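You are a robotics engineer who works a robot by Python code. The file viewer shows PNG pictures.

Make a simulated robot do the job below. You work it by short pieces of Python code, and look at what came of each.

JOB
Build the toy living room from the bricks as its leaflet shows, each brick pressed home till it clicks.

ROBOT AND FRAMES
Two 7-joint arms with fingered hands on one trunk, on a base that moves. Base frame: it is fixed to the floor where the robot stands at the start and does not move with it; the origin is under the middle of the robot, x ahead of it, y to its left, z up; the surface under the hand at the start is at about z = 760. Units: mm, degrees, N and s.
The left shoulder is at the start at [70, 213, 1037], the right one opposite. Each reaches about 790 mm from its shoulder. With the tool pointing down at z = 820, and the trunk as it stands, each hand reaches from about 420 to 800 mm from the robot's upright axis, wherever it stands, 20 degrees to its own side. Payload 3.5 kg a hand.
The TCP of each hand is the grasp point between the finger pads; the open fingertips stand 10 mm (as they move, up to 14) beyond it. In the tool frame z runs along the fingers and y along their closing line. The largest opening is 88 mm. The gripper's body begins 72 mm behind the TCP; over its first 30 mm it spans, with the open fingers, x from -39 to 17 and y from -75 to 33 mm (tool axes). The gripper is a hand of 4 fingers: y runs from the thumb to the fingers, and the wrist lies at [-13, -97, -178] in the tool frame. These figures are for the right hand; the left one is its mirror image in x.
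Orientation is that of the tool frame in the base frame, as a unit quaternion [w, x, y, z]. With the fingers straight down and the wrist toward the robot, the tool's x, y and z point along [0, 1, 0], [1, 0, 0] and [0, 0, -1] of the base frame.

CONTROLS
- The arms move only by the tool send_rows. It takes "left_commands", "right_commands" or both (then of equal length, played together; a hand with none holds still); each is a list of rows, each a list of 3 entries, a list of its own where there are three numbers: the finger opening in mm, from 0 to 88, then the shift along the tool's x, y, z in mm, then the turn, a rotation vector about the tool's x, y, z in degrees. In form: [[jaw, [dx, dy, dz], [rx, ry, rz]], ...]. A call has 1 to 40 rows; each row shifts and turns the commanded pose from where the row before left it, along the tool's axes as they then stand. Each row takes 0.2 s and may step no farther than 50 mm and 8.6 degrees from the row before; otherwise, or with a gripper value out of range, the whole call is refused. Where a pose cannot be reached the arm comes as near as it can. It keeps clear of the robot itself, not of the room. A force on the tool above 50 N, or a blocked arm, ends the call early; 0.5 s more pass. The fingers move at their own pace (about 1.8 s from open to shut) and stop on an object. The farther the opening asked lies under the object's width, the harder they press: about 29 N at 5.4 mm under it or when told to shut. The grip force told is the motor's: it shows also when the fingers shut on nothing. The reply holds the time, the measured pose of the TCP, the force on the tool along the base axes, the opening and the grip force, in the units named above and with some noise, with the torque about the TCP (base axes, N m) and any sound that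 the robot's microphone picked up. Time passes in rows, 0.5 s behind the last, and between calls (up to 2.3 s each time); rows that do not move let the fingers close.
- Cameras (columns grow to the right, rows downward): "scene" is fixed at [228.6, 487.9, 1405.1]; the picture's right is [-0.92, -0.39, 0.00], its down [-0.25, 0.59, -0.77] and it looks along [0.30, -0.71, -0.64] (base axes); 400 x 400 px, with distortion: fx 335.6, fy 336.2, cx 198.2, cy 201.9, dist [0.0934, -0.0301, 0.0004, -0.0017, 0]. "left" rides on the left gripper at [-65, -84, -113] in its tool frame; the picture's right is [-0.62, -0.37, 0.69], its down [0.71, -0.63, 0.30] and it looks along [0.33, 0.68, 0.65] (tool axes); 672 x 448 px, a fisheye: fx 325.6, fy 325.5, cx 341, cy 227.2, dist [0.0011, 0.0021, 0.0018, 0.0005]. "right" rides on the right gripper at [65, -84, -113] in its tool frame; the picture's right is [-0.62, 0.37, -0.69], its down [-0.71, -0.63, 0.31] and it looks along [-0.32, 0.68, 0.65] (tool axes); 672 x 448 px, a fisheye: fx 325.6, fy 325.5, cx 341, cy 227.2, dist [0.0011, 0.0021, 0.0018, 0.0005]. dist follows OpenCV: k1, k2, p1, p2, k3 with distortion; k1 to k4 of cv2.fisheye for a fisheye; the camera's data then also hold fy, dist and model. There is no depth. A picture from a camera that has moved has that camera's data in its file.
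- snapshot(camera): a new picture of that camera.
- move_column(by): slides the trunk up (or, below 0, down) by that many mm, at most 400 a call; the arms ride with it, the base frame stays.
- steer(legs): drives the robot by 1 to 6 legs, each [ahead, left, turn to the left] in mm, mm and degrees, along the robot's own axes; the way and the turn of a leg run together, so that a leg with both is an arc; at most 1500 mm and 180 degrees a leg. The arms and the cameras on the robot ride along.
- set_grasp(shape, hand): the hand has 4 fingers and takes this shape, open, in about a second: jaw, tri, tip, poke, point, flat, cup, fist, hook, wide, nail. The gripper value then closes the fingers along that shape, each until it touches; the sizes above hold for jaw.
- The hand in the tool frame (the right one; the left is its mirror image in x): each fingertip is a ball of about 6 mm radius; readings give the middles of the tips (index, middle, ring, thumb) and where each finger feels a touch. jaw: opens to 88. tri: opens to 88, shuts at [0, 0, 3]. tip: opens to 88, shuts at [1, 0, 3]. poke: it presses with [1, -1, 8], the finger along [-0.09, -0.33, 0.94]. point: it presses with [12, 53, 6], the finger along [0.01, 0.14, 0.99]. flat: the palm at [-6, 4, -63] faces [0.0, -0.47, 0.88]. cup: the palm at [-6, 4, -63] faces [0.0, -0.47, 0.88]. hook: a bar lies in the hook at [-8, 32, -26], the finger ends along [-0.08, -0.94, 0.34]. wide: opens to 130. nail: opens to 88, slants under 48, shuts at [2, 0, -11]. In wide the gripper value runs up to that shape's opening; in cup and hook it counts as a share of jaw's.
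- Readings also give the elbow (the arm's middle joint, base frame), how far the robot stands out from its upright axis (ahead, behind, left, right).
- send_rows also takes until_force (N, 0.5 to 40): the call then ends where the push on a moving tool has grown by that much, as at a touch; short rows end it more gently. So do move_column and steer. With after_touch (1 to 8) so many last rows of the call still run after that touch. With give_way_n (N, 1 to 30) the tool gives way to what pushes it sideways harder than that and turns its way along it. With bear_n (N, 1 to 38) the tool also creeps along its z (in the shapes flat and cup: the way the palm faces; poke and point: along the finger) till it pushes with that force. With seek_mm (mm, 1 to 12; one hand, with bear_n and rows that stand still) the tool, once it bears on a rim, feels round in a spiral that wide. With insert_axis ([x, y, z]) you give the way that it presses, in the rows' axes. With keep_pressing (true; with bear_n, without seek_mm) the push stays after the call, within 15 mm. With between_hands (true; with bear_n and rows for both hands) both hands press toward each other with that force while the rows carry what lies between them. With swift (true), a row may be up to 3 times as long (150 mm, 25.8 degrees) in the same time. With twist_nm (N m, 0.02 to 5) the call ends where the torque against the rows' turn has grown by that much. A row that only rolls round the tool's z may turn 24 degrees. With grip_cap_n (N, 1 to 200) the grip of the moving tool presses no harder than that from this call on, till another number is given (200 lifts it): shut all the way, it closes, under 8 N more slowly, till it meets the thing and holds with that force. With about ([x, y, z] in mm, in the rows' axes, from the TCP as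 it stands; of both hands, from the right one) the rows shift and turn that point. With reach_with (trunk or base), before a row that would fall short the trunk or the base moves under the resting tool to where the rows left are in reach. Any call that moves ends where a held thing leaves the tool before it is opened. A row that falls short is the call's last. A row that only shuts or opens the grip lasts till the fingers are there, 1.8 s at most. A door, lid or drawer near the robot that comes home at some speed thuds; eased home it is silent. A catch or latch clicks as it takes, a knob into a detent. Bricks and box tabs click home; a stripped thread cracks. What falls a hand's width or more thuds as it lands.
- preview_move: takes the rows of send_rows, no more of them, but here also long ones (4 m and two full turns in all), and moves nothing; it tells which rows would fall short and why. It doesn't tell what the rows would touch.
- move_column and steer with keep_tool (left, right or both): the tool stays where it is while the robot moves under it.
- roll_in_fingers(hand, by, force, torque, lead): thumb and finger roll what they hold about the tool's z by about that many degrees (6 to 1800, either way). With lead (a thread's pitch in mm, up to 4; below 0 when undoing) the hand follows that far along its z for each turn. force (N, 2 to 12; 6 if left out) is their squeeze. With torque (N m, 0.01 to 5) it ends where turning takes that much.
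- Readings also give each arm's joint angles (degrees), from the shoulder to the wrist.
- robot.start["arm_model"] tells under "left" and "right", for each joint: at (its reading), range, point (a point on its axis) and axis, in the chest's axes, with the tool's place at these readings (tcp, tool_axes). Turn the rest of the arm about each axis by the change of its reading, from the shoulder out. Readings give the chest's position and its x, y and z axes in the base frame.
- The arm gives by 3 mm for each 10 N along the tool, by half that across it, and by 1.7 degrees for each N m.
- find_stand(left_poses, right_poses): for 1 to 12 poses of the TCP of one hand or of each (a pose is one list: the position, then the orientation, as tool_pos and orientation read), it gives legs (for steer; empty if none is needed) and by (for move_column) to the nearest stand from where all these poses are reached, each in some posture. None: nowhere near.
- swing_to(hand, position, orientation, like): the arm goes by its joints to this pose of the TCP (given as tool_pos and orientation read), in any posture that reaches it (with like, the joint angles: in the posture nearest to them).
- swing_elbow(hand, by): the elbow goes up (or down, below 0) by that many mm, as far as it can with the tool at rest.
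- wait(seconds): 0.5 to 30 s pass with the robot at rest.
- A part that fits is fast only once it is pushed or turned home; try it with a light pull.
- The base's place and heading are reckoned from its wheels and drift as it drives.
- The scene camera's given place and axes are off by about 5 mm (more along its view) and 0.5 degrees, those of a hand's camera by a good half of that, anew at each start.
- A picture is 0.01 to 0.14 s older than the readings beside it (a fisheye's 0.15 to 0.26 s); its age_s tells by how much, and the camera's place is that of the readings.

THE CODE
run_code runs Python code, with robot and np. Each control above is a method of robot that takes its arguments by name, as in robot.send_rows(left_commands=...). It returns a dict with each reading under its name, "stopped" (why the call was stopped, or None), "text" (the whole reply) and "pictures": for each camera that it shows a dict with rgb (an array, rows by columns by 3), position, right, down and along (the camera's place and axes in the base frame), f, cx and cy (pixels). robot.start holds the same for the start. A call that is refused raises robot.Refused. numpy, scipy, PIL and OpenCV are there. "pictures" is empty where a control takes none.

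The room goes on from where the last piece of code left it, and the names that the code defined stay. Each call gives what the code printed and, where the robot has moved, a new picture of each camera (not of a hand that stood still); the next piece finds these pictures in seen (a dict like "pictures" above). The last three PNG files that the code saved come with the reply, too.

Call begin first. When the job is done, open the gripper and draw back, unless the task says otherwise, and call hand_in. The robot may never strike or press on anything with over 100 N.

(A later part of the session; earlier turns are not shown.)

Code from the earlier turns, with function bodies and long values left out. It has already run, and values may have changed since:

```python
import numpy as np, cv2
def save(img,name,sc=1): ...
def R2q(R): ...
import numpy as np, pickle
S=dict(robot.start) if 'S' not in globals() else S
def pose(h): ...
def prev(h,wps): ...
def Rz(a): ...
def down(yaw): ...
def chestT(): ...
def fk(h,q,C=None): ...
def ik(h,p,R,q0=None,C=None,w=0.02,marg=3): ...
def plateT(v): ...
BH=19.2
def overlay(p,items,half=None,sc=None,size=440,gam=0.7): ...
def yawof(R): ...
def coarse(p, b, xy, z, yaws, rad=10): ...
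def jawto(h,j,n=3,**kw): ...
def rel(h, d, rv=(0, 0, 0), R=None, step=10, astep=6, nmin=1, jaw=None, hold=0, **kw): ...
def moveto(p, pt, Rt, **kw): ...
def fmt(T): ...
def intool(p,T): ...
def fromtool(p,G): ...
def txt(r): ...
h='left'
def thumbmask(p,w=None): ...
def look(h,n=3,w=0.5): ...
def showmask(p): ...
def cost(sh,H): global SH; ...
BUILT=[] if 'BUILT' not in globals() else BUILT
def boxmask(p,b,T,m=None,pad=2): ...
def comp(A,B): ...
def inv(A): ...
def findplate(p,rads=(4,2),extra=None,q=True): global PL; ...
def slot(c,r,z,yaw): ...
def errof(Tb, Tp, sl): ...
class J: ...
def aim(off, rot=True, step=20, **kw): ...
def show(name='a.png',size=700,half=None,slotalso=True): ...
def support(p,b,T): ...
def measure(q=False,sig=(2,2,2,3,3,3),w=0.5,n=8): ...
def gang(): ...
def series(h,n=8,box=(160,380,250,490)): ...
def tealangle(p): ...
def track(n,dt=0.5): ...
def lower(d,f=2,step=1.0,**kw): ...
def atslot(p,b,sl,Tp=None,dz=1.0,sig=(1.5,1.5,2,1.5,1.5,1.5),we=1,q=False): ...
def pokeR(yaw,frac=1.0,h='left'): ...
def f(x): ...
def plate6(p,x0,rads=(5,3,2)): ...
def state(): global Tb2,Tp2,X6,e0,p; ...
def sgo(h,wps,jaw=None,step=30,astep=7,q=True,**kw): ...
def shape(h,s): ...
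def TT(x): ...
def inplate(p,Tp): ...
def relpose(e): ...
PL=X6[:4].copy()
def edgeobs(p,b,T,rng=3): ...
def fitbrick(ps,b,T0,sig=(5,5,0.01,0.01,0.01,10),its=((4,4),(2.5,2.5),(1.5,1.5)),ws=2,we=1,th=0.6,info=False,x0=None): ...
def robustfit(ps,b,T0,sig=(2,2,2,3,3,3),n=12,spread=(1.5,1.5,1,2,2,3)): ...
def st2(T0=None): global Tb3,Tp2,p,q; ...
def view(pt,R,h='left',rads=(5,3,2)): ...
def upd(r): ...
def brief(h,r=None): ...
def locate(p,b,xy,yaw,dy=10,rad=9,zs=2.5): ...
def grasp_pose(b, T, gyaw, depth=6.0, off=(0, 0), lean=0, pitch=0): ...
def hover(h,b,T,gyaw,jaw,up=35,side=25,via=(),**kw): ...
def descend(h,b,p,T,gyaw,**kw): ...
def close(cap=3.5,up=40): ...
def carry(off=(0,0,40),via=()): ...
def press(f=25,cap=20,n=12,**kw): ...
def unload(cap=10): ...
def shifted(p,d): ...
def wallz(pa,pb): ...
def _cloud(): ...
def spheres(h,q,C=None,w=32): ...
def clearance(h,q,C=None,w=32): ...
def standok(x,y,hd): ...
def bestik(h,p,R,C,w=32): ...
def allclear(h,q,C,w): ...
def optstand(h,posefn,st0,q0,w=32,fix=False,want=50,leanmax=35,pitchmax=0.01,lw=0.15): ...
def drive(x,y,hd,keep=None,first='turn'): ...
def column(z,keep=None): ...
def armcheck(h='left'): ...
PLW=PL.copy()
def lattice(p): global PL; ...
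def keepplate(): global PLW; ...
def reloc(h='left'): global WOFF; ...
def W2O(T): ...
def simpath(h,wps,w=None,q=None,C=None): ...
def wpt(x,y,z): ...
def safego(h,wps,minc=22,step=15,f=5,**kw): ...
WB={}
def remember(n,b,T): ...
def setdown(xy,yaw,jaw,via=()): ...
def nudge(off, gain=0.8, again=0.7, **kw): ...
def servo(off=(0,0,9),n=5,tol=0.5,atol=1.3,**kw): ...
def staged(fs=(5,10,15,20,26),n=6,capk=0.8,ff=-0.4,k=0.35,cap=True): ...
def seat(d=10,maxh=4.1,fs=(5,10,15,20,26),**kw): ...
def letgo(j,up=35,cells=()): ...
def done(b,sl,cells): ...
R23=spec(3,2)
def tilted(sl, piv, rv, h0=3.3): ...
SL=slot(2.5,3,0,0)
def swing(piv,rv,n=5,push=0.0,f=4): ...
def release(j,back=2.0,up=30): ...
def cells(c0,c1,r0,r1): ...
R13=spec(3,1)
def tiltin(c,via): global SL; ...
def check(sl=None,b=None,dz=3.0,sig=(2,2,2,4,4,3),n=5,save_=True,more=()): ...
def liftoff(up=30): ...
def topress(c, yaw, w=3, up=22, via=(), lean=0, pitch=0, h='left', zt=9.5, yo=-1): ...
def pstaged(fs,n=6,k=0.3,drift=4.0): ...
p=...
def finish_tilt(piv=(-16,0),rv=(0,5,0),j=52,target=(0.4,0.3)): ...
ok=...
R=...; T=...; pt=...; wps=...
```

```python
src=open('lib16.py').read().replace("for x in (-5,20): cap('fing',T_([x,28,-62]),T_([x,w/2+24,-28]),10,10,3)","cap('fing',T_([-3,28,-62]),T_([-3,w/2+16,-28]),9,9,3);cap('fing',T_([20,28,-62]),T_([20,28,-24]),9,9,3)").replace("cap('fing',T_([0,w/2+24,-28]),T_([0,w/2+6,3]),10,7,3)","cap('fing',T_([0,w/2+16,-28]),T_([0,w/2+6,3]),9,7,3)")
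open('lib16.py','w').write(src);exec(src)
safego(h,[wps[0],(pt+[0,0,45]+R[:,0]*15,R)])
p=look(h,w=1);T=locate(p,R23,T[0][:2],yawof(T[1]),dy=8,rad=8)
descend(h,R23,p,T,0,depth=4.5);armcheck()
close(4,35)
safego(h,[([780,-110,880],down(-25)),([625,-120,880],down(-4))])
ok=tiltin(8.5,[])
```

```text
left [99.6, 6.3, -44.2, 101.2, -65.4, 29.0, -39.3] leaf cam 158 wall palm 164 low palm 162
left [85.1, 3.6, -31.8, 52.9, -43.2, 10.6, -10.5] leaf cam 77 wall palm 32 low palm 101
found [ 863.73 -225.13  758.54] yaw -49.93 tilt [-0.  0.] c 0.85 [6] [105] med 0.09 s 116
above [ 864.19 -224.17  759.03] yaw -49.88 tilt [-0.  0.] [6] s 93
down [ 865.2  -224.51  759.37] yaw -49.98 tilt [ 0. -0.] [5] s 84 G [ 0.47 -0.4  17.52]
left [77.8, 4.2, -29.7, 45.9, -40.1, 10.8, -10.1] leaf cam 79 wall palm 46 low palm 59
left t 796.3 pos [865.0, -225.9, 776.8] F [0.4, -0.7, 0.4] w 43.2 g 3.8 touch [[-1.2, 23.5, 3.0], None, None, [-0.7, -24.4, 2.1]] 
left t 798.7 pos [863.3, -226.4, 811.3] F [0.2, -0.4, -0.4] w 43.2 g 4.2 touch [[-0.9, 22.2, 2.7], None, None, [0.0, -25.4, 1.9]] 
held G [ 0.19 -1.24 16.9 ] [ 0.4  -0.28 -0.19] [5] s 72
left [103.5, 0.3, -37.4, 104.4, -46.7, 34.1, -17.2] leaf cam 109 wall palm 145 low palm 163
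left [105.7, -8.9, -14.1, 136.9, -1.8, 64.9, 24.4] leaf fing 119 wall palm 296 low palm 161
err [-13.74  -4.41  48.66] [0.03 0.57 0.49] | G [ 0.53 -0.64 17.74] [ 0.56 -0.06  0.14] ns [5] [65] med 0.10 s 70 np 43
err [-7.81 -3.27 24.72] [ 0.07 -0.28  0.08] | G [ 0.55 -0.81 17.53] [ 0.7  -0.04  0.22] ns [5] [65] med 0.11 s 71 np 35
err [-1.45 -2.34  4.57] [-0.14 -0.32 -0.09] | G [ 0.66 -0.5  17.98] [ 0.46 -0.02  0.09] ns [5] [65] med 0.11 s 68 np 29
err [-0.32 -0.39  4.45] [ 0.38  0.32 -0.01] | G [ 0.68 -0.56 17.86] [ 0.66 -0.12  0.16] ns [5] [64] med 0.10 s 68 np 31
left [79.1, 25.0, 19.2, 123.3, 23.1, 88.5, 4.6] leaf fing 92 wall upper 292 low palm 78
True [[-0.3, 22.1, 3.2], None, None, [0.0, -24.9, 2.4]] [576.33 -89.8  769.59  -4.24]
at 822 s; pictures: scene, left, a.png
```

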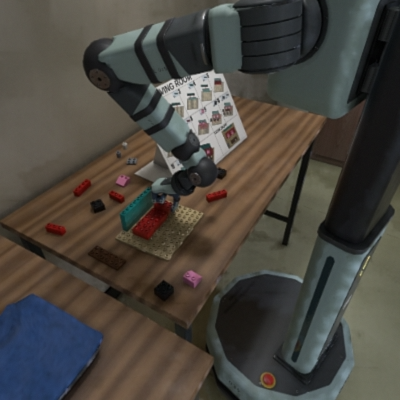

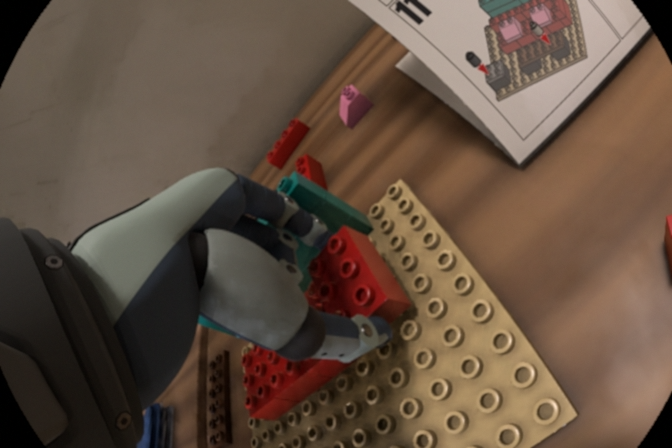

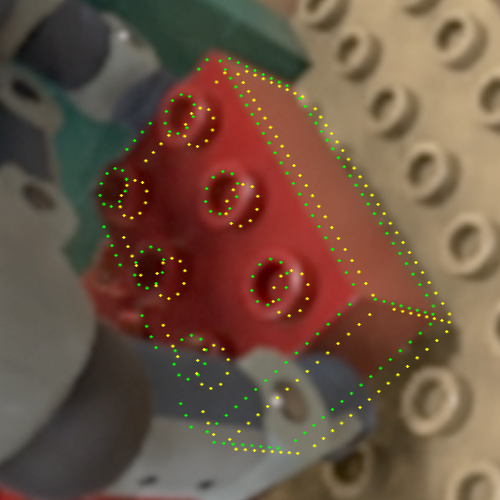

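```python
ok=finish_tilt()
if ok:
    topress(SL[0]+[-0.5,0.3,BH+3.2],0,w=9,pitch=3,up=18);armcheck()
    ok=pstaged((5,10,15,20,24,28));print(ok,S['left_fingertips'])
    if ok and liftoff(25):
        e=check(dz=0,save_=False);done(J.b,SL,cells(8,9,2,4));keepplate();print(PLW)
```

```text
left t 824.8 pos [594.1, -139.6, 788.5] F [0.2, 0.4, 0.5] w 43.0 g 4.3 touch [[0.2, 23.3, 3.9], None, None, [-0.2, -24.6, 3.3]] STOP stopped in row 8 (left hand): the force 
err [ 0.86  0.53 -0.18] [ 0.82 -0.04  0.04] | G [ 0.52 -0.45 17.48] [ 0.97 -0.34 -0.27] ns [5] [65] med 0.10 s 69 np 27
left t 826.8 pos [595.1, -137.9, 786.8] F [0.1, -0.4, 0.3] w 43.6 g 4.0 touch [[-1.8, 22.9, 3.4], None, None, [0.0, -25.1, 2.9]] 
err [ 0.93  0.48 -2.19] [0.39 5.36 0.08] | G [ 0.42 -0.82 17.14] [ 1.12 -0.01 -0.17] ns [5] [65] med 0.07 s 70 np 30
vs seat (array([0.68, 0.48, 3.89]), array([ 0.4 , -4.64,  0.04])) [574.91 -88.25 770.12  -4.66]
left t 829.9 pos [594.9, -137.8, 786.4] F [-0.4, 0.9, -0.2] w 55.5 g 0.0 touch None 
[[-0.1, 30.7, 4.3], [8.1, -1.9, -39.8], [21.0, -6.3, -46.6], [-0.6, -32.8, 2.6]]
left t 831.5 pos [594.7, -138.4, 797.1] F [-0.2, 0.6, -1.0] w 56.1 g 0.1 touch None 
check [0.58 0.5  3.56] [ 0.33 -3.78  0.4 ] [5] s 88 np 39 PL [574.62 -88.93 769.73  -4.61]
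left t 839.7 pos [594.3, -137.6, 798.9] F [0.0, 0.4, -0.3] w 10.1 g 3.8 touch None STOP stopped in row 10 (left hand): the force
[-0.8 10.6  3.4] [  0.4 -10.5   2.5] [[-1.0, 5.0, 1.5], [6.6, -3.0, -44.2], [21.3, -6.7, -49.8], [-0.4, -6.0, 1.3]] height over aim 2.2
left [85.9, 23.7, 15.7, 125.7, 21.7, 78.4, 5.7] leaf fing 95 wall upper 284 low palm 83
left t 841.4 pos [596.5, -139.9, 799.2] F [2.3, 0.6, 3.1] w 11.1 g 0.0 touch [[-4.4, 13.0, 7.1], None, None, [0.4, -13.8, 6.9]] 
left t 843.1 pos [596.0, -139.8, 798.8] F [0.0, -0.1, 10.0] w 7.6 g 0.1 touch [[-2.1, 11.9, 7.1], None, None, [-0.4, -13.8, 7.6]] 
left t 844.8 pos [595.3, -139.5, 796.5] F [-1.3, 1.8, 14.4] w 8.5 g 0.1 touch [[-3.3, 12.6, 6.8], None, None, [1.0, -14.4, 6.8]] 
  >> t=846.3 heard: click
left t 846.3 pos [597.2, -139.3, 795.9] F [0.7, 0.8, 20.8] w 8.4 g 0.1 touch [[-1.3, 12.7, 8.5], None, None, [-0.6, -14.4, 8.8]] 
True [[-0.2, 11.5, 4.6], [6.7, -3.6, -37.9], [21.3, -6.2, -47.0], [-0.1, -11.0, 1.7]]
left t 848.4 pos [595.8, -137.8, 798.2] F [-0.2, 0.3, -0.1] w 11.3 g 0.1 touch None 
left t 850.1 pos [596.0, -137.8, 805.0] F [-0.2, -0.1, 0.4] w 9.4 g 0.0 touch None 
plate lost, wide search
check [0.04 0.12 0.45] [ 0.88 -0.42 -0.07] [4] s 46 np 33 PL [583.22 -87.58 769.96  -6.37]
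[581.75 -84.19 769.96  -6.28]
at 852 s; pictures: scene, left, a.png
```

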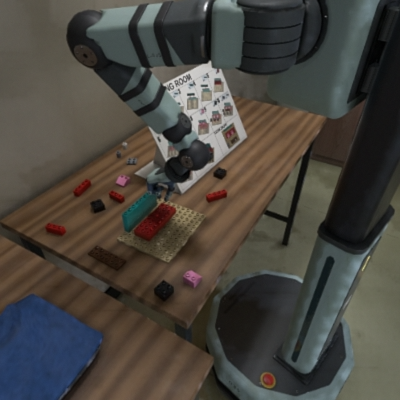

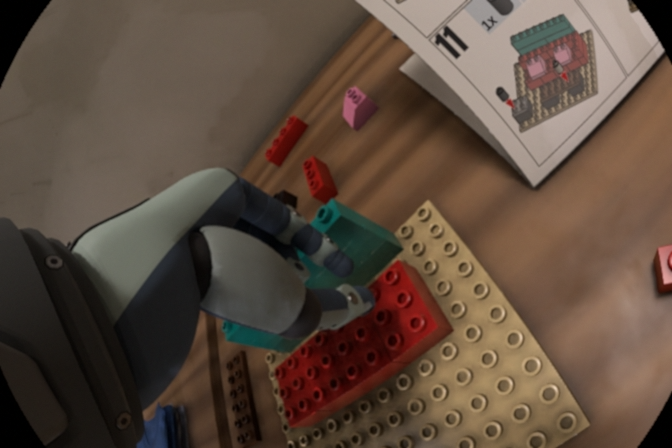

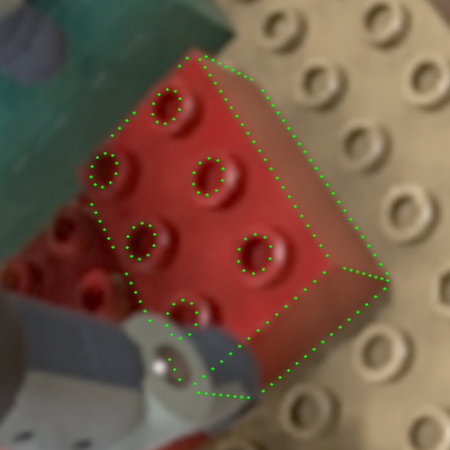

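```python
safego(h,[([610,-70,880],down(-15))],jaw=62)
def verify(idx=None,name='a.png',size=700,half=150):
    p=look(h);findplate(p,(8,6,4));lattice(p);Tp,n=findplate(p,(3,2));q=inplate(p,Tp);keepplate();print('plate',n,PL,'world',PLW)
    save(overlay(q,[BUILT[i] for i in (idx or range(len(BUILT)-1,-1,-1))],size=size,half=half),name);return q
q=verify([5,6,7,4,3])
T=W2O(WB['r13b'][1]);pt,R=grasp_pose(R13,T,0,lean=6)
safego(h,[([720,-100,880],down(-12)),(pt+[0,0,55]+R[:,0]*25,R)])
p=look(h,w=1);T=locate(p,R13,T[0][:2],yawof(T[1]),dy=8,rad=8)
save(overlay(p,[(R13,T)],size=400),'b.png')
```

```text
Traceback (most recent call last):
  File "code122", line 2, in <module>
    safego(h,[([610,-70,880],down(-15))],jaw=62)
    ~~~~~~^^^^^^^^^^^^^^^^^^^^^^^^^^^^^^^^^^^^^^
  File "code81", line 9, in safego
    sgo(h,[w_],step=step,astep=5,until_force=f,**kw)
    ~~~^^^^^^^^^^^^^^^^^^^^^^^^^^^^^^^^^^^^^^^^^^^^^
RuntimeError: left hand would fall short: row 1 (row 1: the arm would meet the robot's body; short by 3.0 mm and 0.0 degrees; another posture of the arm reaches the last pose; with reach_with the robot looks for a place from which the rows are in reach)
left fingertips at the last pose, as now bent (base frame): [[646.0, -80.0, 878.0], [609.0, -63.0, 920.0], [609.0, -49.0, 928.0], [573.0, -61.0, 878.0]]
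at 858 s; pictures: scene, left
```

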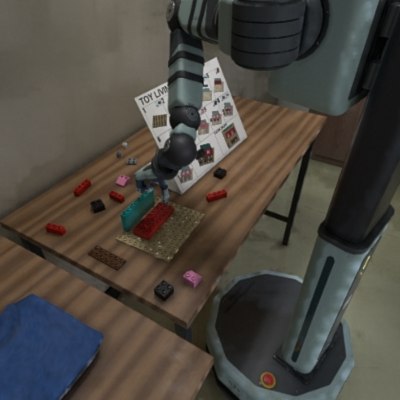

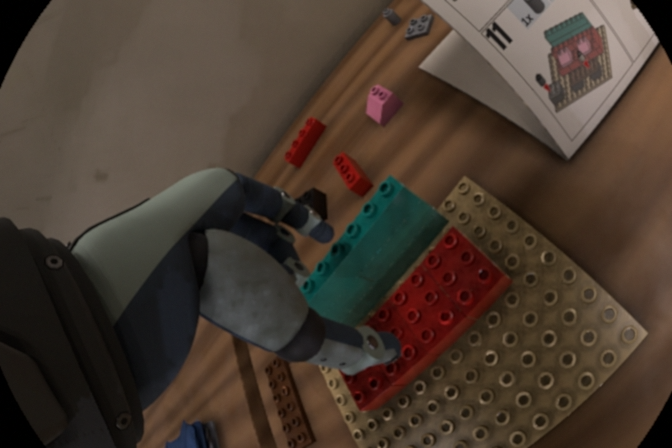

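```python
armcheck();print(S['left_elbow'])
p=look(h);findplate(p,(8,6,4));lattice(p);findplate(p,(3,2));keepplate();print(PLW)
rel(h,[0,0,25],step=10)
tg=W2O((np.array([125,-265,0.]),Rz(-15)))
drive(tg[0][0],tg[0][1],yawof(tg[1]),'left',first='move');column(1190,'left');armcheck();print(S['left_elbow'])
pt,R=np.array([640,-50,890.]),down(-15)
q,e=ik(h,pt,R,[100,35,45,100,20,15,-40]);print(q,e,fk(h,q)[2][3])
r=upd(robot.swing_to(hand=h,position=pt.tolist(),orientation=R2q(R),like=q.tolist()));armcheck();print(S['left_elbow'])
p=reloc()
```

```text
left [87.3, -23.7, -22.7, 134.1, 11.3, 77.3, 51.7] leaf fing 128 wall fing 316 low palm 131
[572.2, -272.9, 1227.3]
lattice shift F {'L': (0, (0, 1)), 'R': (0, (0, -1)), 'B': (0, (1, 0)), 'F': (6, (-1, 0))}
[571.68 -83.97 769.16  -4.43]
  >> t=860.5 cut short: leg 1
at [204.5, -259.9, -20.1] None [601.6, -105.0, 874.0] [480.0, -760.8, 1207.9]
  >> t=861.8 left hand out of reach, approached as far as the arm can: row 1
chest [207.5, -260.0, 1234.3] None
left [88.0, -17.3, -10.6, 142.6, 80.1, 81.3, 108.7] leaf fing 130 wall fing 316 low palm 158
[579.7, -257.2, 1196.1]
[ 94.14  99.26  51.77 135.93  25.46  40.92 -75.72] 0.022400344988794316 [ 422.99  202.61 1215.06]
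left [96.7, 100.2, 50.1, 136.2, 26.3, 40.8, -76.0] leaf fing 181 wall fing 286 low palm 172
[417.1, 201.8, 1212.9]
reloc 43 [572.69 -89.45 770.38  -4.51] d [ 1.01 -5.49  1.22 -0.08]
at 867 s; pictures: scene, right, left
```

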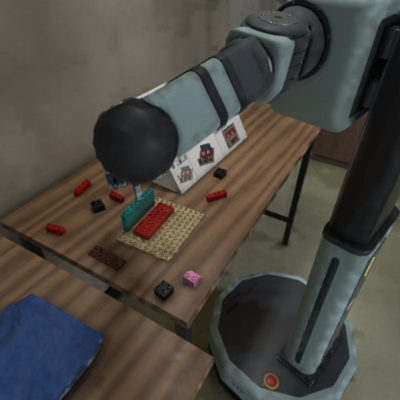

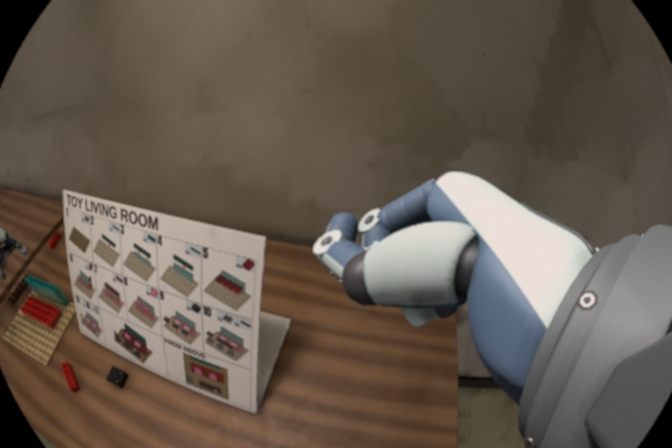

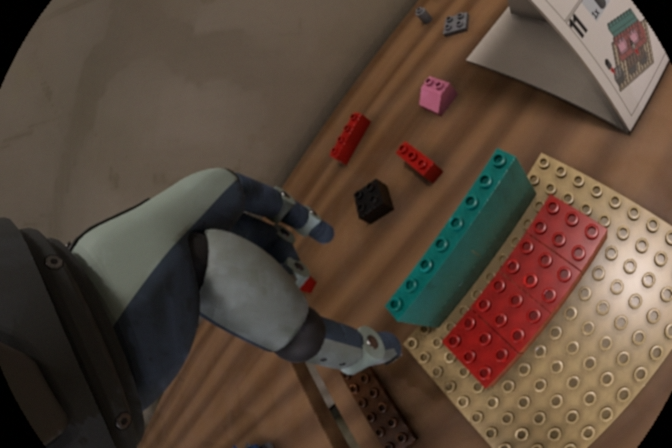

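```python
tg=W2O((np.array([125,-265,0.]),Rz(-15)))
drive(tg[0][0],tg[0][1],yawof(tg[1]),'left',first='move');column(1190,'left');armcheck();print(S['left_elbow'])
def verify(idx=None,name='a.png',size=700,half=150):
    p=look(h);findplate(p,(8,6,4));lattice(p);Tp,n=findplate(p,(3,2));q=inplate(p,Tp);print('plate',n,PL)
    save(overlay(q,[BUILT[i] for i in (idx or range(len(BUILT)-1,-1,-1))],size=size,half=half),name);return q
sgo(h,[([625,-30,880],down(-20))])
p=reloc();q=verify([5,6,7,4,3],size=600,half=140)
```

```text
at [125.3, -271.1, -15.1] None [638.8, -48.1, 890.4] [442.4, -742.8, 1174.9]
chest [126.1, -269.9, 1190.0] None
left [106.5, 82.5, 56.6, 121.9, 42.1, 27.8, -61.9] leaf fing 185 wall fing 287 low palm 172
[382.7, 182.4, 1196.3]
reloc 52 [572.17 -87.25 770.49  -4.35] d [ 0.49 -3.29  1.34  0.09]
plate 51 [572.21 -87.21 770.43  -4.35]
at 874 s; pictures: scene, right, left, a.png
```

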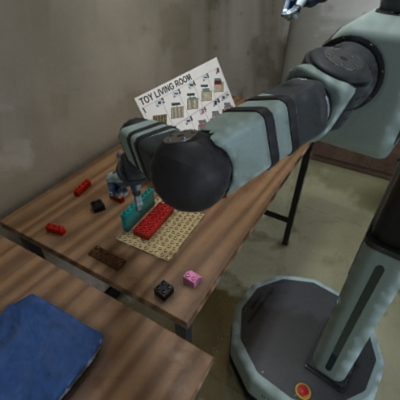

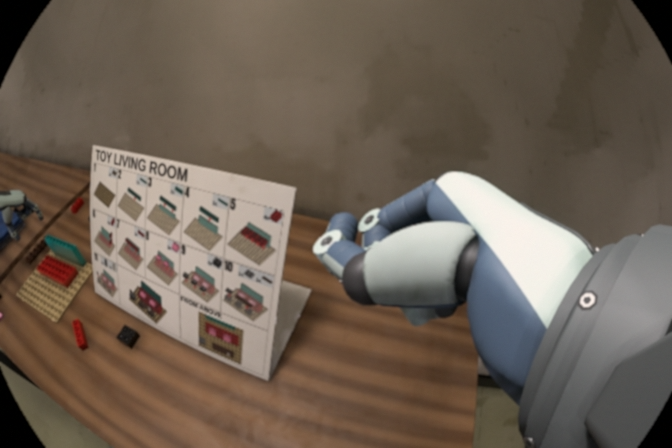

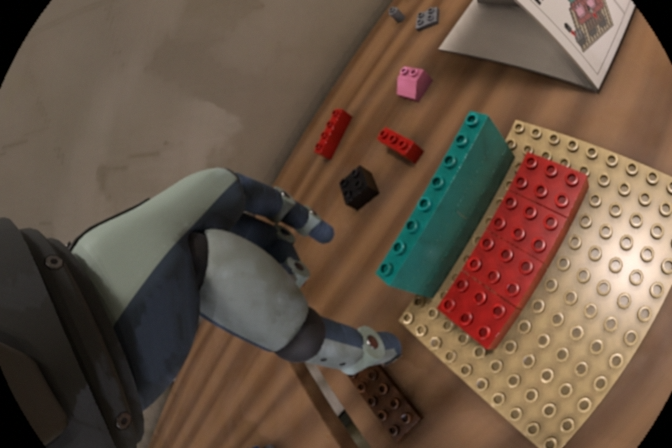

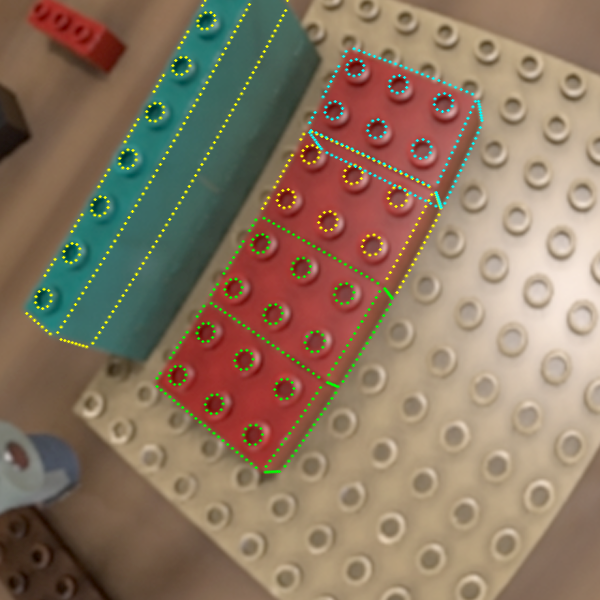

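```python
import os, inspect
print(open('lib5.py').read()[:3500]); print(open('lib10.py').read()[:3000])
import dis
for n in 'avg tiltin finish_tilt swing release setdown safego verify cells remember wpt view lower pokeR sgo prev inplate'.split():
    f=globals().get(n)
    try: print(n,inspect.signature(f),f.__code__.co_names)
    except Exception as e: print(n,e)
r=robot.snapshot(camera='scene');save(cv2.resize(r['pictures']['scene']['rgb'],None,fx=2.5,fy=2.5,interpolation=cv2.INTER_CUBIC),'s.png')
p=look('left');save(p['rgb'],'l.png')
print(S['left_joint angles'],S['left_tool_pos'],S['robot x, y, heading'])
```

```text
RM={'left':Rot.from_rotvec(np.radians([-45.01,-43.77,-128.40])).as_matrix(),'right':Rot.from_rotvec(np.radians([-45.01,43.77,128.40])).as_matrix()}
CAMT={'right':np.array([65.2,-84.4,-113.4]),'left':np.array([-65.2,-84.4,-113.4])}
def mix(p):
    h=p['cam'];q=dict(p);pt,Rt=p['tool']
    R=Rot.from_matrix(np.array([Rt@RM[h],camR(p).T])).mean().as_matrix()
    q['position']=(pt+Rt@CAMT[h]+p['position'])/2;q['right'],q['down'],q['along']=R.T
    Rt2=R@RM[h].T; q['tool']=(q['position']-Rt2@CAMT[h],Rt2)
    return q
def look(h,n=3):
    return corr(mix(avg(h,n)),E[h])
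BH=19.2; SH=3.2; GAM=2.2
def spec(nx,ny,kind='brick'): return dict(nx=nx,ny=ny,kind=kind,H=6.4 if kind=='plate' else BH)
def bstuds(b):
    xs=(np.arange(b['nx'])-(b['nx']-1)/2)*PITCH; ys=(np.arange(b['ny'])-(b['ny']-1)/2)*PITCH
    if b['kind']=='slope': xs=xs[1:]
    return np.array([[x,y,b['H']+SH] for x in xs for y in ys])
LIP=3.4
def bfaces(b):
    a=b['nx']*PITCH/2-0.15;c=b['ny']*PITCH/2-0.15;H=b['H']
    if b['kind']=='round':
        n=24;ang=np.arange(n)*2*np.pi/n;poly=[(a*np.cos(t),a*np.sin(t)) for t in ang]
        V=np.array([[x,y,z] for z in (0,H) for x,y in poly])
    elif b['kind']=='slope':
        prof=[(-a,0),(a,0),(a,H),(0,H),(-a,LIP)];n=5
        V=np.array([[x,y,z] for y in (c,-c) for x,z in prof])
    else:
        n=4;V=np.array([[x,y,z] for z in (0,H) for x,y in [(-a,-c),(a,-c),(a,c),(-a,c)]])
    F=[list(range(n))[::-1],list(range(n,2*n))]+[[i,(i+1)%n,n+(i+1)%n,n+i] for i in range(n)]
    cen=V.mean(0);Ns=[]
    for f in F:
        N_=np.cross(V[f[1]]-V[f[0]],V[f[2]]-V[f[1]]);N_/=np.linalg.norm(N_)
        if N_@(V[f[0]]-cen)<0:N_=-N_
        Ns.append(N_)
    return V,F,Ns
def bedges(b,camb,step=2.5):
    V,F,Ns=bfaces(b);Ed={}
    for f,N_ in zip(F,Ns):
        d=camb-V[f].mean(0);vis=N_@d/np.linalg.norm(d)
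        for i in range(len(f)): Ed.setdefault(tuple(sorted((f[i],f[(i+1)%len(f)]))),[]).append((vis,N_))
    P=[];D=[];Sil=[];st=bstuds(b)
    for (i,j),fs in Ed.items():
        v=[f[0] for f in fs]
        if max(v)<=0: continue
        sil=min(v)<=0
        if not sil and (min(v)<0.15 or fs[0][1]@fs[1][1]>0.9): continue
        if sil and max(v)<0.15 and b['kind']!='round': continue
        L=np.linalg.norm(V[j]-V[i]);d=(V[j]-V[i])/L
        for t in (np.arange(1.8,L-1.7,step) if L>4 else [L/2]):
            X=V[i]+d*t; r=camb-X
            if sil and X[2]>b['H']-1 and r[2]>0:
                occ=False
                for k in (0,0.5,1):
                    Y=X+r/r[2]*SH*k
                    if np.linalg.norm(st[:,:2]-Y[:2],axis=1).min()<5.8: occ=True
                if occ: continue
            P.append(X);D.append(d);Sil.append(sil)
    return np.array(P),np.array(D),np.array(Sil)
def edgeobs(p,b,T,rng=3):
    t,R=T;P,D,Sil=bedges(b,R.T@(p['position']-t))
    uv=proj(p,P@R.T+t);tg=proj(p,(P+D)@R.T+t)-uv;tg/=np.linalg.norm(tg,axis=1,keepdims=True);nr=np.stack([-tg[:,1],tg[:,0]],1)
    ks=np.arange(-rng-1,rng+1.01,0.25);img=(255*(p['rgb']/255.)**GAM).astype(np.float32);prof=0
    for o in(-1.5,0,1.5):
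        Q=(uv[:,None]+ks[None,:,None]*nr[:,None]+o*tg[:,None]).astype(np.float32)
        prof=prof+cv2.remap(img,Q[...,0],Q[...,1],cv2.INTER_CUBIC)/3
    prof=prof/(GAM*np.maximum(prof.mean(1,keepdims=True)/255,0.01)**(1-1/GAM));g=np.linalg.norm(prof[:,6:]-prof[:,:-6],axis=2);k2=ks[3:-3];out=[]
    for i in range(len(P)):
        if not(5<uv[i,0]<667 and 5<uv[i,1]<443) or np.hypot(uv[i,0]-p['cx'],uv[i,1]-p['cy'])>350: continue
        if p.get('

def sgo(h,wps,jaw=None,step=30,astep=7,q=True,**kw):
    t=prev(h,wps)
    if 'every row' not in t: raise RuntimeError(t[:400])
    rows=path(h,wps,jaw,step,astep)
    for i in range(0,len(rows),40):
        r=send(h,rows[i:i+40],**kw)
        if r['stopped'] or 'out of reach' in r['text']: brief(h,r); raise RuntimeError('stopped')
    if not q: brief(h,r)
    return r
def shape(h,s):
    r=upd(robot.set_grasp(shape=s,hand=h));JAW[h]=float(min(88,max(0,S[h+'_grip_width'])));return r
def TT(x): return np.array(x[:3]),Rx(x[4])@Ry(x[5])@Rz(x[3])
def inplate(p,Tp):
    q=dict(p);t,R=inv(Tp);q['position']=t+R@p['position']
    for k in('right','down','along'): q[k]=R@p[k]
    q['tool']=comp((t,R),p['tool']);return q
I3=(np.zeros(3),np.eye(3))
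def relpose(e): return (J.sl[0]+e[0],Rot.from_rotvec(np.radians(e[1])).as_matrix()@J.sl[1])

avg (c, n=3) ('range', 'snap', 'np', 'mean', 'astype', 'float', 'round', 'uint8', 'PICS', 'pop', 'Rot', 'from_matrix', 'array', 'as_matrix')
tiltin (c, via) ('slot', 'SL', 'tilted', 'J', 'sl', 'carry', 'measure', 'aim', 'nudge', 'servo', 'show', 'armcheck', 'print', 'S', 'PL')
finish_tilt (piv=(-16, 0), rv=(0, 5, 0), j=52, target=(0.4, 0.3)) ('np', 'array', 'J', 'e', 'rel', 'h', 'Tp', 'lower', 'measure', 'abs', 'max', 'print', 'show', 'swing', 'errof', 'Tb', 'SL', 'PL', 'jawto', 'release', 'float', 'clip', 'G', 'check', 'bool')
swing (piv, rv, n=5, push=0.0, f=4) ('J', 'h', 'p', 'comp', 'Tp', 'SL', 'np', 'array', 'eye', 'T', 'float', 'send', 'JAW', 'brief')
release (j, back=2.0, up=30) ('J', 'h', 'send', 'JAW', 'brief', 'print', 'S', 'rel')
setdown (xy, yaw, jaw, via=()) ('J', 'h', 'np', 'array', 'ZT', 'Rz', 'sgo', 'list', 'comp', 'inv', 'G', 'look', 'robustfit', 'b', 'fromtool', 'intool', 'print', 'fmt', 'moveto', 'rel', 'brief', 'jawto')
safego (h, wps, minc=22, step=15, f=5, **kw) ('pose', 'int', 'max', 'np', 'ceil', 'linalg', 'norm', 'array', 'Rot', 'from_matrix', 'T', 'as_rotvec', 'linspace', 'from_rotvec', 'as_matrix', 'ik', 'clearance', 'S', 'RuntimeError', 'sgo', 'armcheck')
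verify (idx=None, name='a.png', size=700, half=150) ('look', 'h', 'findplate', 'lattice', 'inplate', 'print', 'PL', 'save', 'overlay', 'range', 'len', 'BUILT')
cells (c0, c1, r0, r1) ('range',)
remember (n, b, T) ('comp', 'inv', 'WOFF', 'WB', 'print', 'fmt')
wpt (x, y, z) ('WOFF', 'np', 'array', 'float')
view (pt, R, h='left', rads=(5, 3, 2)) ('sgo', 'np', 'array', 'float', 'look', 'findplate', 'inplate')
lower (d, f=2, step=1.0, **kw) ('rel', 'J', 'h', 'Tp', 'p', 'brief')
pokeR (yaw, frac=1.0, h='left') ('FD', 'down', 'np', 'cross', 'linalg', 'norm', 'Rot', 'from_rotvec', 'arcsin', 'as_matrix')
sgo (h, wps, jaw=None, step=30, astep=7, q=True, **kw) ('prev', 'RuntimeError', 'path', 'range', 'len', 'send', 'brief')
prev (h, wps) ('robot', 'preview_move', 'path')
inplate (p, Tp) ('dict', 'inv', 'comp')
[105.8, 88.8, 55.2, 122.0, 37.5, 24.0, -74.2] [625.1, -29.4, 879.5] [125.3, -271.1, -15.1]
at 874 s; pictures: scene, s.png, l.png
```

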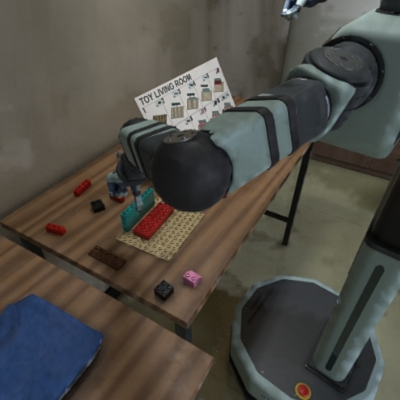

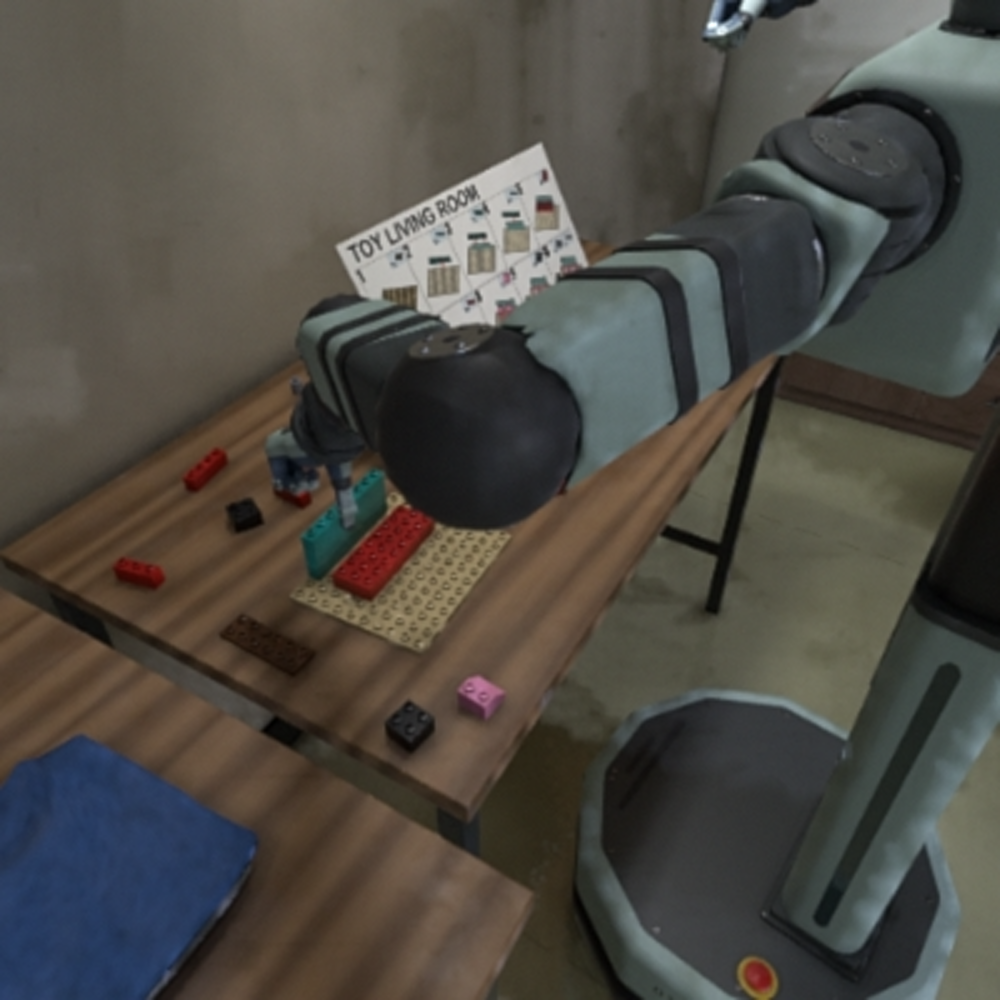

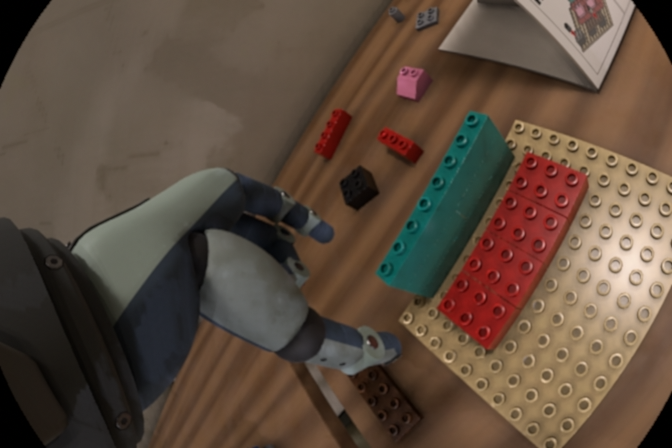

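```python
h='left'
b,T=WB['r13a'];T=W2O(T);print(b,fmt(T))
pt,R=grasp_pose(b,T,0,depth=4.5,lean=8)
q=simpath(h,[(np.array([700,10,885.]),down(-10)),(pt+[0,25,45],R),(pt,R)],w=62)
print(prev(h,[(np.array([700,10,885.]),down(-10)),(pt+[0,25,45],R),(pt,R)]))
b2,T2=WB['r13b'];T2=W2O(T2)
for gy,ln in((0,0),(0,5),(-90,0)):
    pt2,R2=grasp_pose(b2,T2,gy,depth=4.5,lean=ln);print(gy,ln,bestik(h,pt2,R2,chestT(),62))
```

```text
{'nx': 3, 'ny': 1, 'kind': 'brick', 'H': 19.2} [819.56  33.65 758.81] yaw -1.73 tilt [-0.  0.]
0 [105.0, 80.0, 56.0, 104.0, 37.0, 18.0, -68.0] e 0 leaf fing 213 wall fing 280 low palm 163
1 [89.0, 54.0, 55.0, 62.0, 27.0, 8.0, -64.0] e 0 leaf cam 217 wall fing 118 low palm 103
2 [81.0, 48.0, 56.0, 56.0, 23.0, 9.0, -62.0] e 0 leaf cam 196 wall fing 114 low palm 58
every row is in reach
left fingertips at the last pose, as now bent (base frame): [[857.0, 30.0, 773.0], [817.0, 33.0, 815.0], [815.0, 46.0, 825.0], [782.0, 32.0, 773.0]]
0 0 (np.float64(31.57302288649737), array([100.95,  24.49,  14.67,  83.71,   5.03,  18.14, -24.02]), 'leaf cam 38 wall fing 161 low palm 58')
0 5 (np.float64(27.486857980155264), array([101.3 ,  20.62,  14.06,  84.13,  10.24,  20.23, -21.55]), 'leaf cam 27 wall fing 161 low palm 58')
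-90 0 (np.float64(31.604714222170628), array([  74.13,   25.1 ,   35.84,   23.49,  -12.48,  -67.51, -105.11]), 'leaf fing 78 wall wrist 159 low palm 58')
at 874 s; pictures: scene
```

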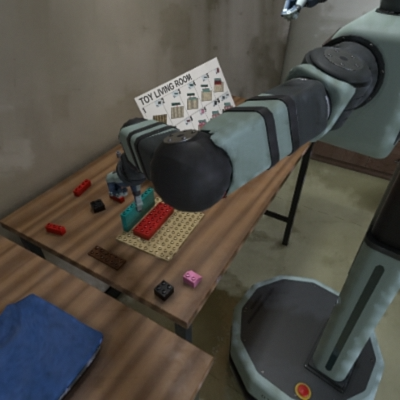

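```python
p=hover(h,b,T,0,62,up=45,side=20,via=[(np.array([700,10,885.]),down(-10))],depth=4.5,lean=8)
T=locate(p,b,T[0][:2],yawof(T[1]),8,9)
save(np.hstack([overlay(p,[(b,T)],size=448),p['rgb']]),'a.png')
```

```text
found [820.07  36.83 757.11] yaw 5.26 tilt [-0. -0.] c 0.91 [3] [87] med 0.11 s 85
at 877 s; pictures: scene, left, a.png
```

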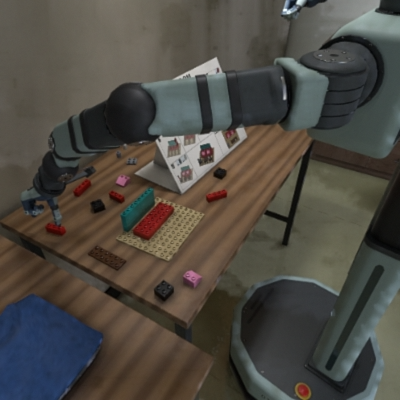

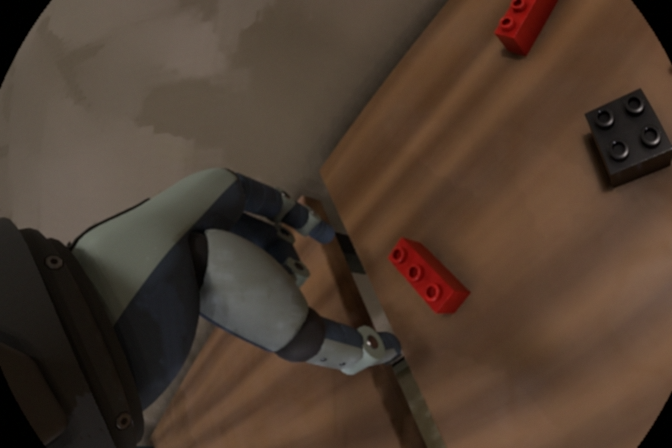

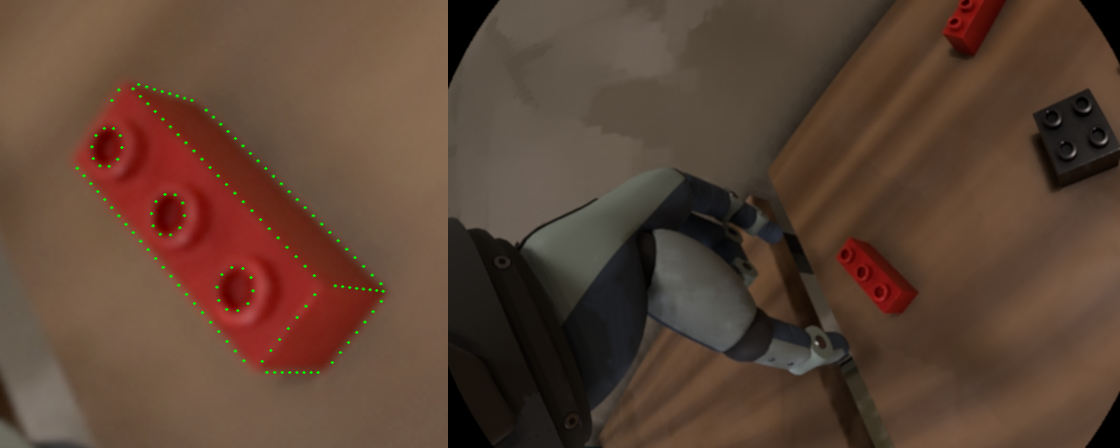

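```python
descend(h,b,p,T,0,depth=5,lean=8)
close(4,45)
```

```text
above [819.87  37.59 758.99] yaw 5.25 tilt [-0. -0.] [3] s 72
down [820.11  38.05 759.06] yaw 5.10 tilt [-0. -0.] [3] s 58 G [-3.13 -1.41 16.76]
left t 884.1 pos [821.3, 38.7, 776.3] F [0.8, 0.3, -0.1] w 42.2 g 3.2 touch [[0.3, 20.8, 2.9], None, None, [0.3, -27.2, 1.8]] 
left t 886.9 pos [818.3, 36.6, 821.6] F [-0.2, 0.3, 0.8] w 43.1 g 4.1 touch [[0.3, 21.2, 2.9], None, None, [1.4, -27.5, 2.2]] 
held G [-2.47 -3.35 16.45] [-8.53  0.08 -0.87] [2] s 49
at 887 s; pictures: scene, left, a.png
```

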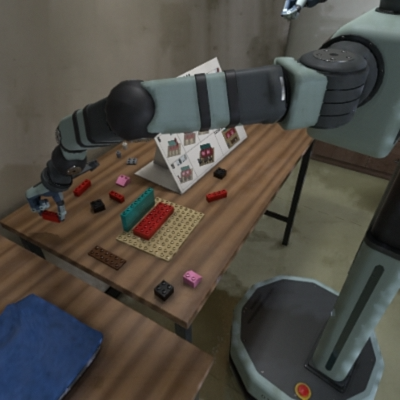

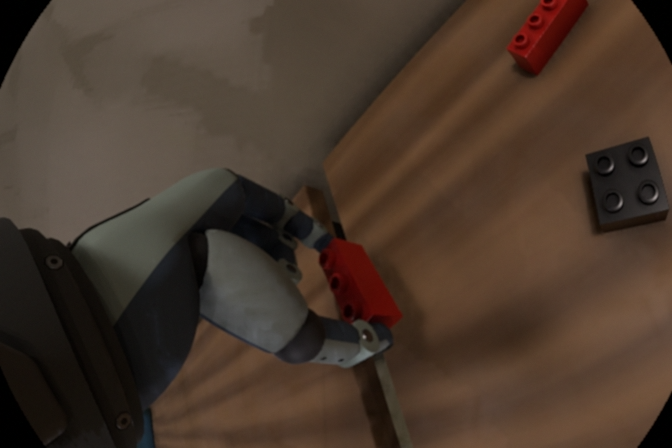

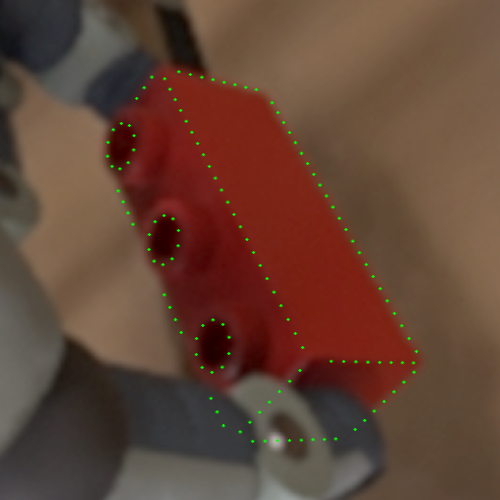

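```python
SL=slot(10,3,0,0);J.sl=SL
def tpose(off,sl=None):
    sl=sl or J.sl;Tt=comp(plateT(PL),(sl[0]+np.array(off,float),sl[1]));return comp(Tt,inv(J.G))
pt,Rt=tpose((-10,-6,40));print(pt)
via=[(np.array([790,25,890.]),pose(h)[1]),(np.array([600,-90,890.]),Rt),(np.r_[pt[:2],880],Rt)]
simpath(h,via+[(pt,Rt),tpose((0,0,0))]);print(prev(h,via+[(pt,Rt),tpose((0,0,0))]))
```

```text
[ 583.69 -166.83  822.57]
0 [102.0, 58.0, 56.0, 81.0, 45.0, 20.0, -52.0] e 0 leaf cam 179 wall palm 138 low palm 138
1 [106.0, 58.0, 55.0, 132.0, 71.0, 46.0, -10.0] e 0 leaf cam 142 wall palm 237 low palm 172
2 [104.0, 33.0, 54.0, 130.0, 81.0, 42.0, 20.0] e 0 leaf fing 76 wall palm 331 low palm 162
3 [95.0, 31.0, 51.0, 123.0, 73.0, 51.0, 14.0] e 0 leaf fing 63 wall palm 331 low palm 104
4 [90.0, 32.0, 47.0, 116.0, 61.0, 54.0, 2.0] e 0 leaf palm 57 wall palm 321 low palm 64
every row is in reach
left fingertips at the last pose, as now bent (base frame): [[620.0, -162.0, 777.0], [594.0, -161.0, 827.0], [591.0, -148.0, 836.0], [564.0, -158.0, 778.0]]
at 887 s; pictures: scene
```

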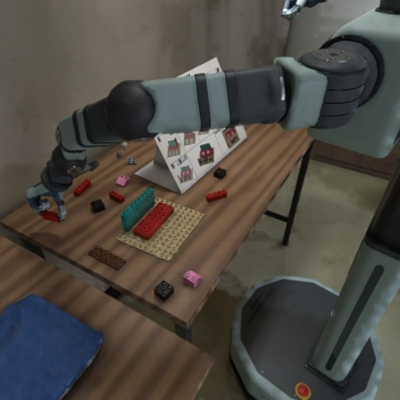

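```python
carry((-10,-6,40),via=via);measure();armcheck()
aim((-5,-3,22),step=8,until_force=3);measure();show(size=600,half=130)
```

```text
err [-6.   -7.14 39.25] [0.74 0.01 1.34] | G [-3.06 -3.47 16.14] [-7.89  0.14 -0.01] ns [2] [57] med 0.10 s 53 np 30
left [102.2, 23.6, 38.3, 123.3, 63.2, 47.9, 18.1] leaf fing 62 wall palm 330 low palm 103
err [-5.55 -2.47 21.64] [ 0.04 -0.1  -0.23] | G [-2.95 -3.27 16.36] [-7.98  0.36 -0.04] ns [2] [57] med 0.10 s 53 np 24
at 895 s; pictures: scene, left, a.png
```

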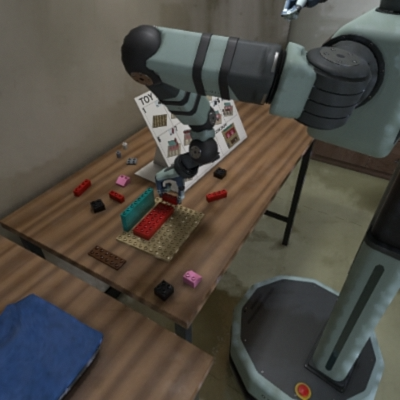

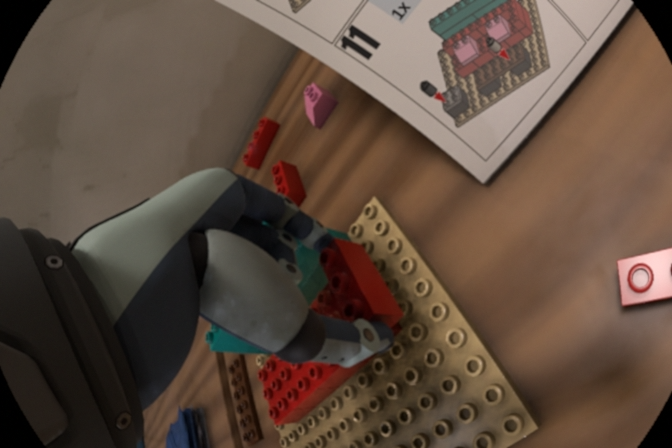

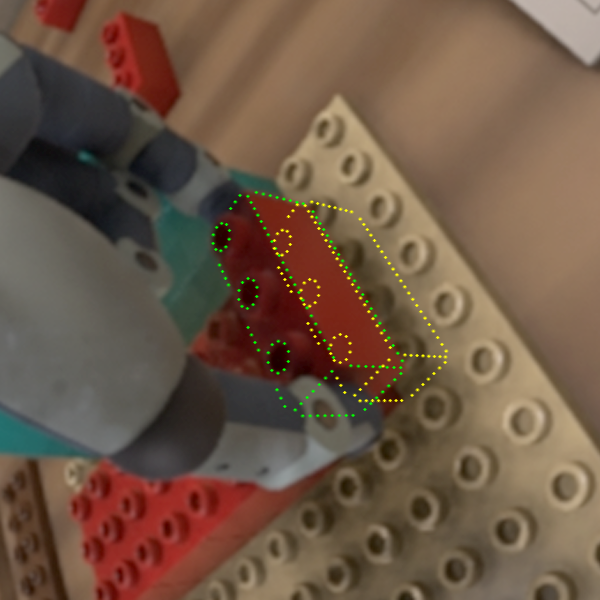

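```python
r=nudge((-3,-1.5,9),1,1);brief(h,r);measure(n=4)
r=nudge((0.3,-0.2,7.5),1,0.7);brief(h,r);measure(n=4);show(size=600,half=130)
```

```text
left t 895.7 pos [589.7, -160.4, 791.7] F [0.8, 0.3, -0.2] w 43.1 g 3.8 touch [[-0.2, 20.7, 3.7], None, None, [0.6, -26.4, 2.4]] 
err [-3.35 -0.39  9.06] [-0.24 -0.53 -0.75] | G [-2.56 -2.73 17.18] [-8.16 -0.57 -0.5 ] ns [1] [58] med 0.14 s 47 np 23
left t 896.9 pos [592.8, -162.2, 789.6] F [0.7, -0.7, -0.4] w 43.1 g 3.9 touch [[0.2, 20.9, 2.8], None, None, [-0.6, -27.8, 3.2]] 
err [ 0.43 -0.57  6.61] [-0.26 -0.65  0.5 ] | G [-2.94 -2.61 17.25] [-8.28 -0.61  0.31] ns [2] [58] med 0.08 s 53 np 18
at 897 s; pictures: scene, left, a.png
```

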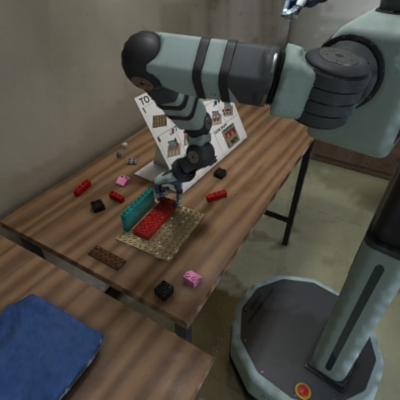

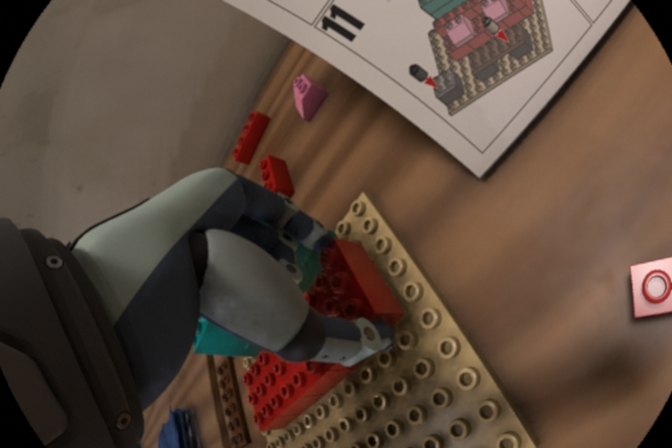

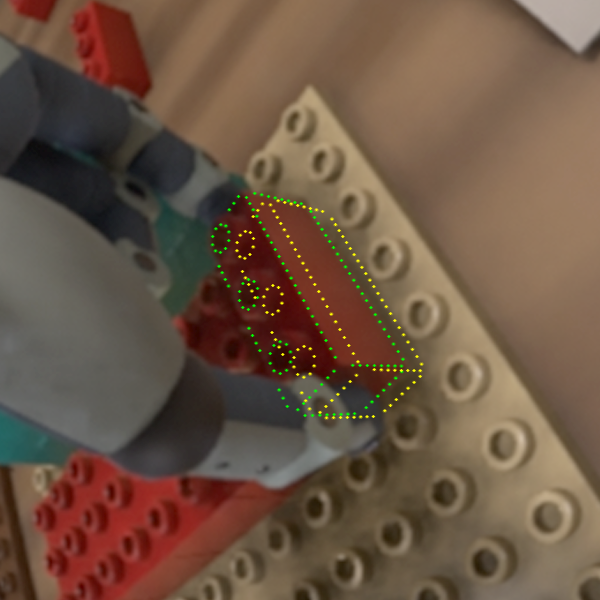

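```python
rel(h,J.Tp[1]@[0,0.7,0])
ok=seat(d=7,fs=(5,9,13,17));show(size=600,half=130)
```

```text
left t 900.2 pos [593.4, -161.2, 785.0] F [0.5, 0.5, -0.2] w 43.3 g 4.5 touch [[-0.2, 19.4, 3.2], None, None, [0.3, -27.2, 3.0]] STOP stopped in row 8 (left hand): the force 
err [1.05 1.06 2.23] [5.9  0.01 0.48] | G [-1.56 -3.03 17.  ] [-2.14  0.02  0.24] ns [2] [59] med 0.08 s 51 np 19
not engaged
at 901 s; pictures: scene, left, a.png
```

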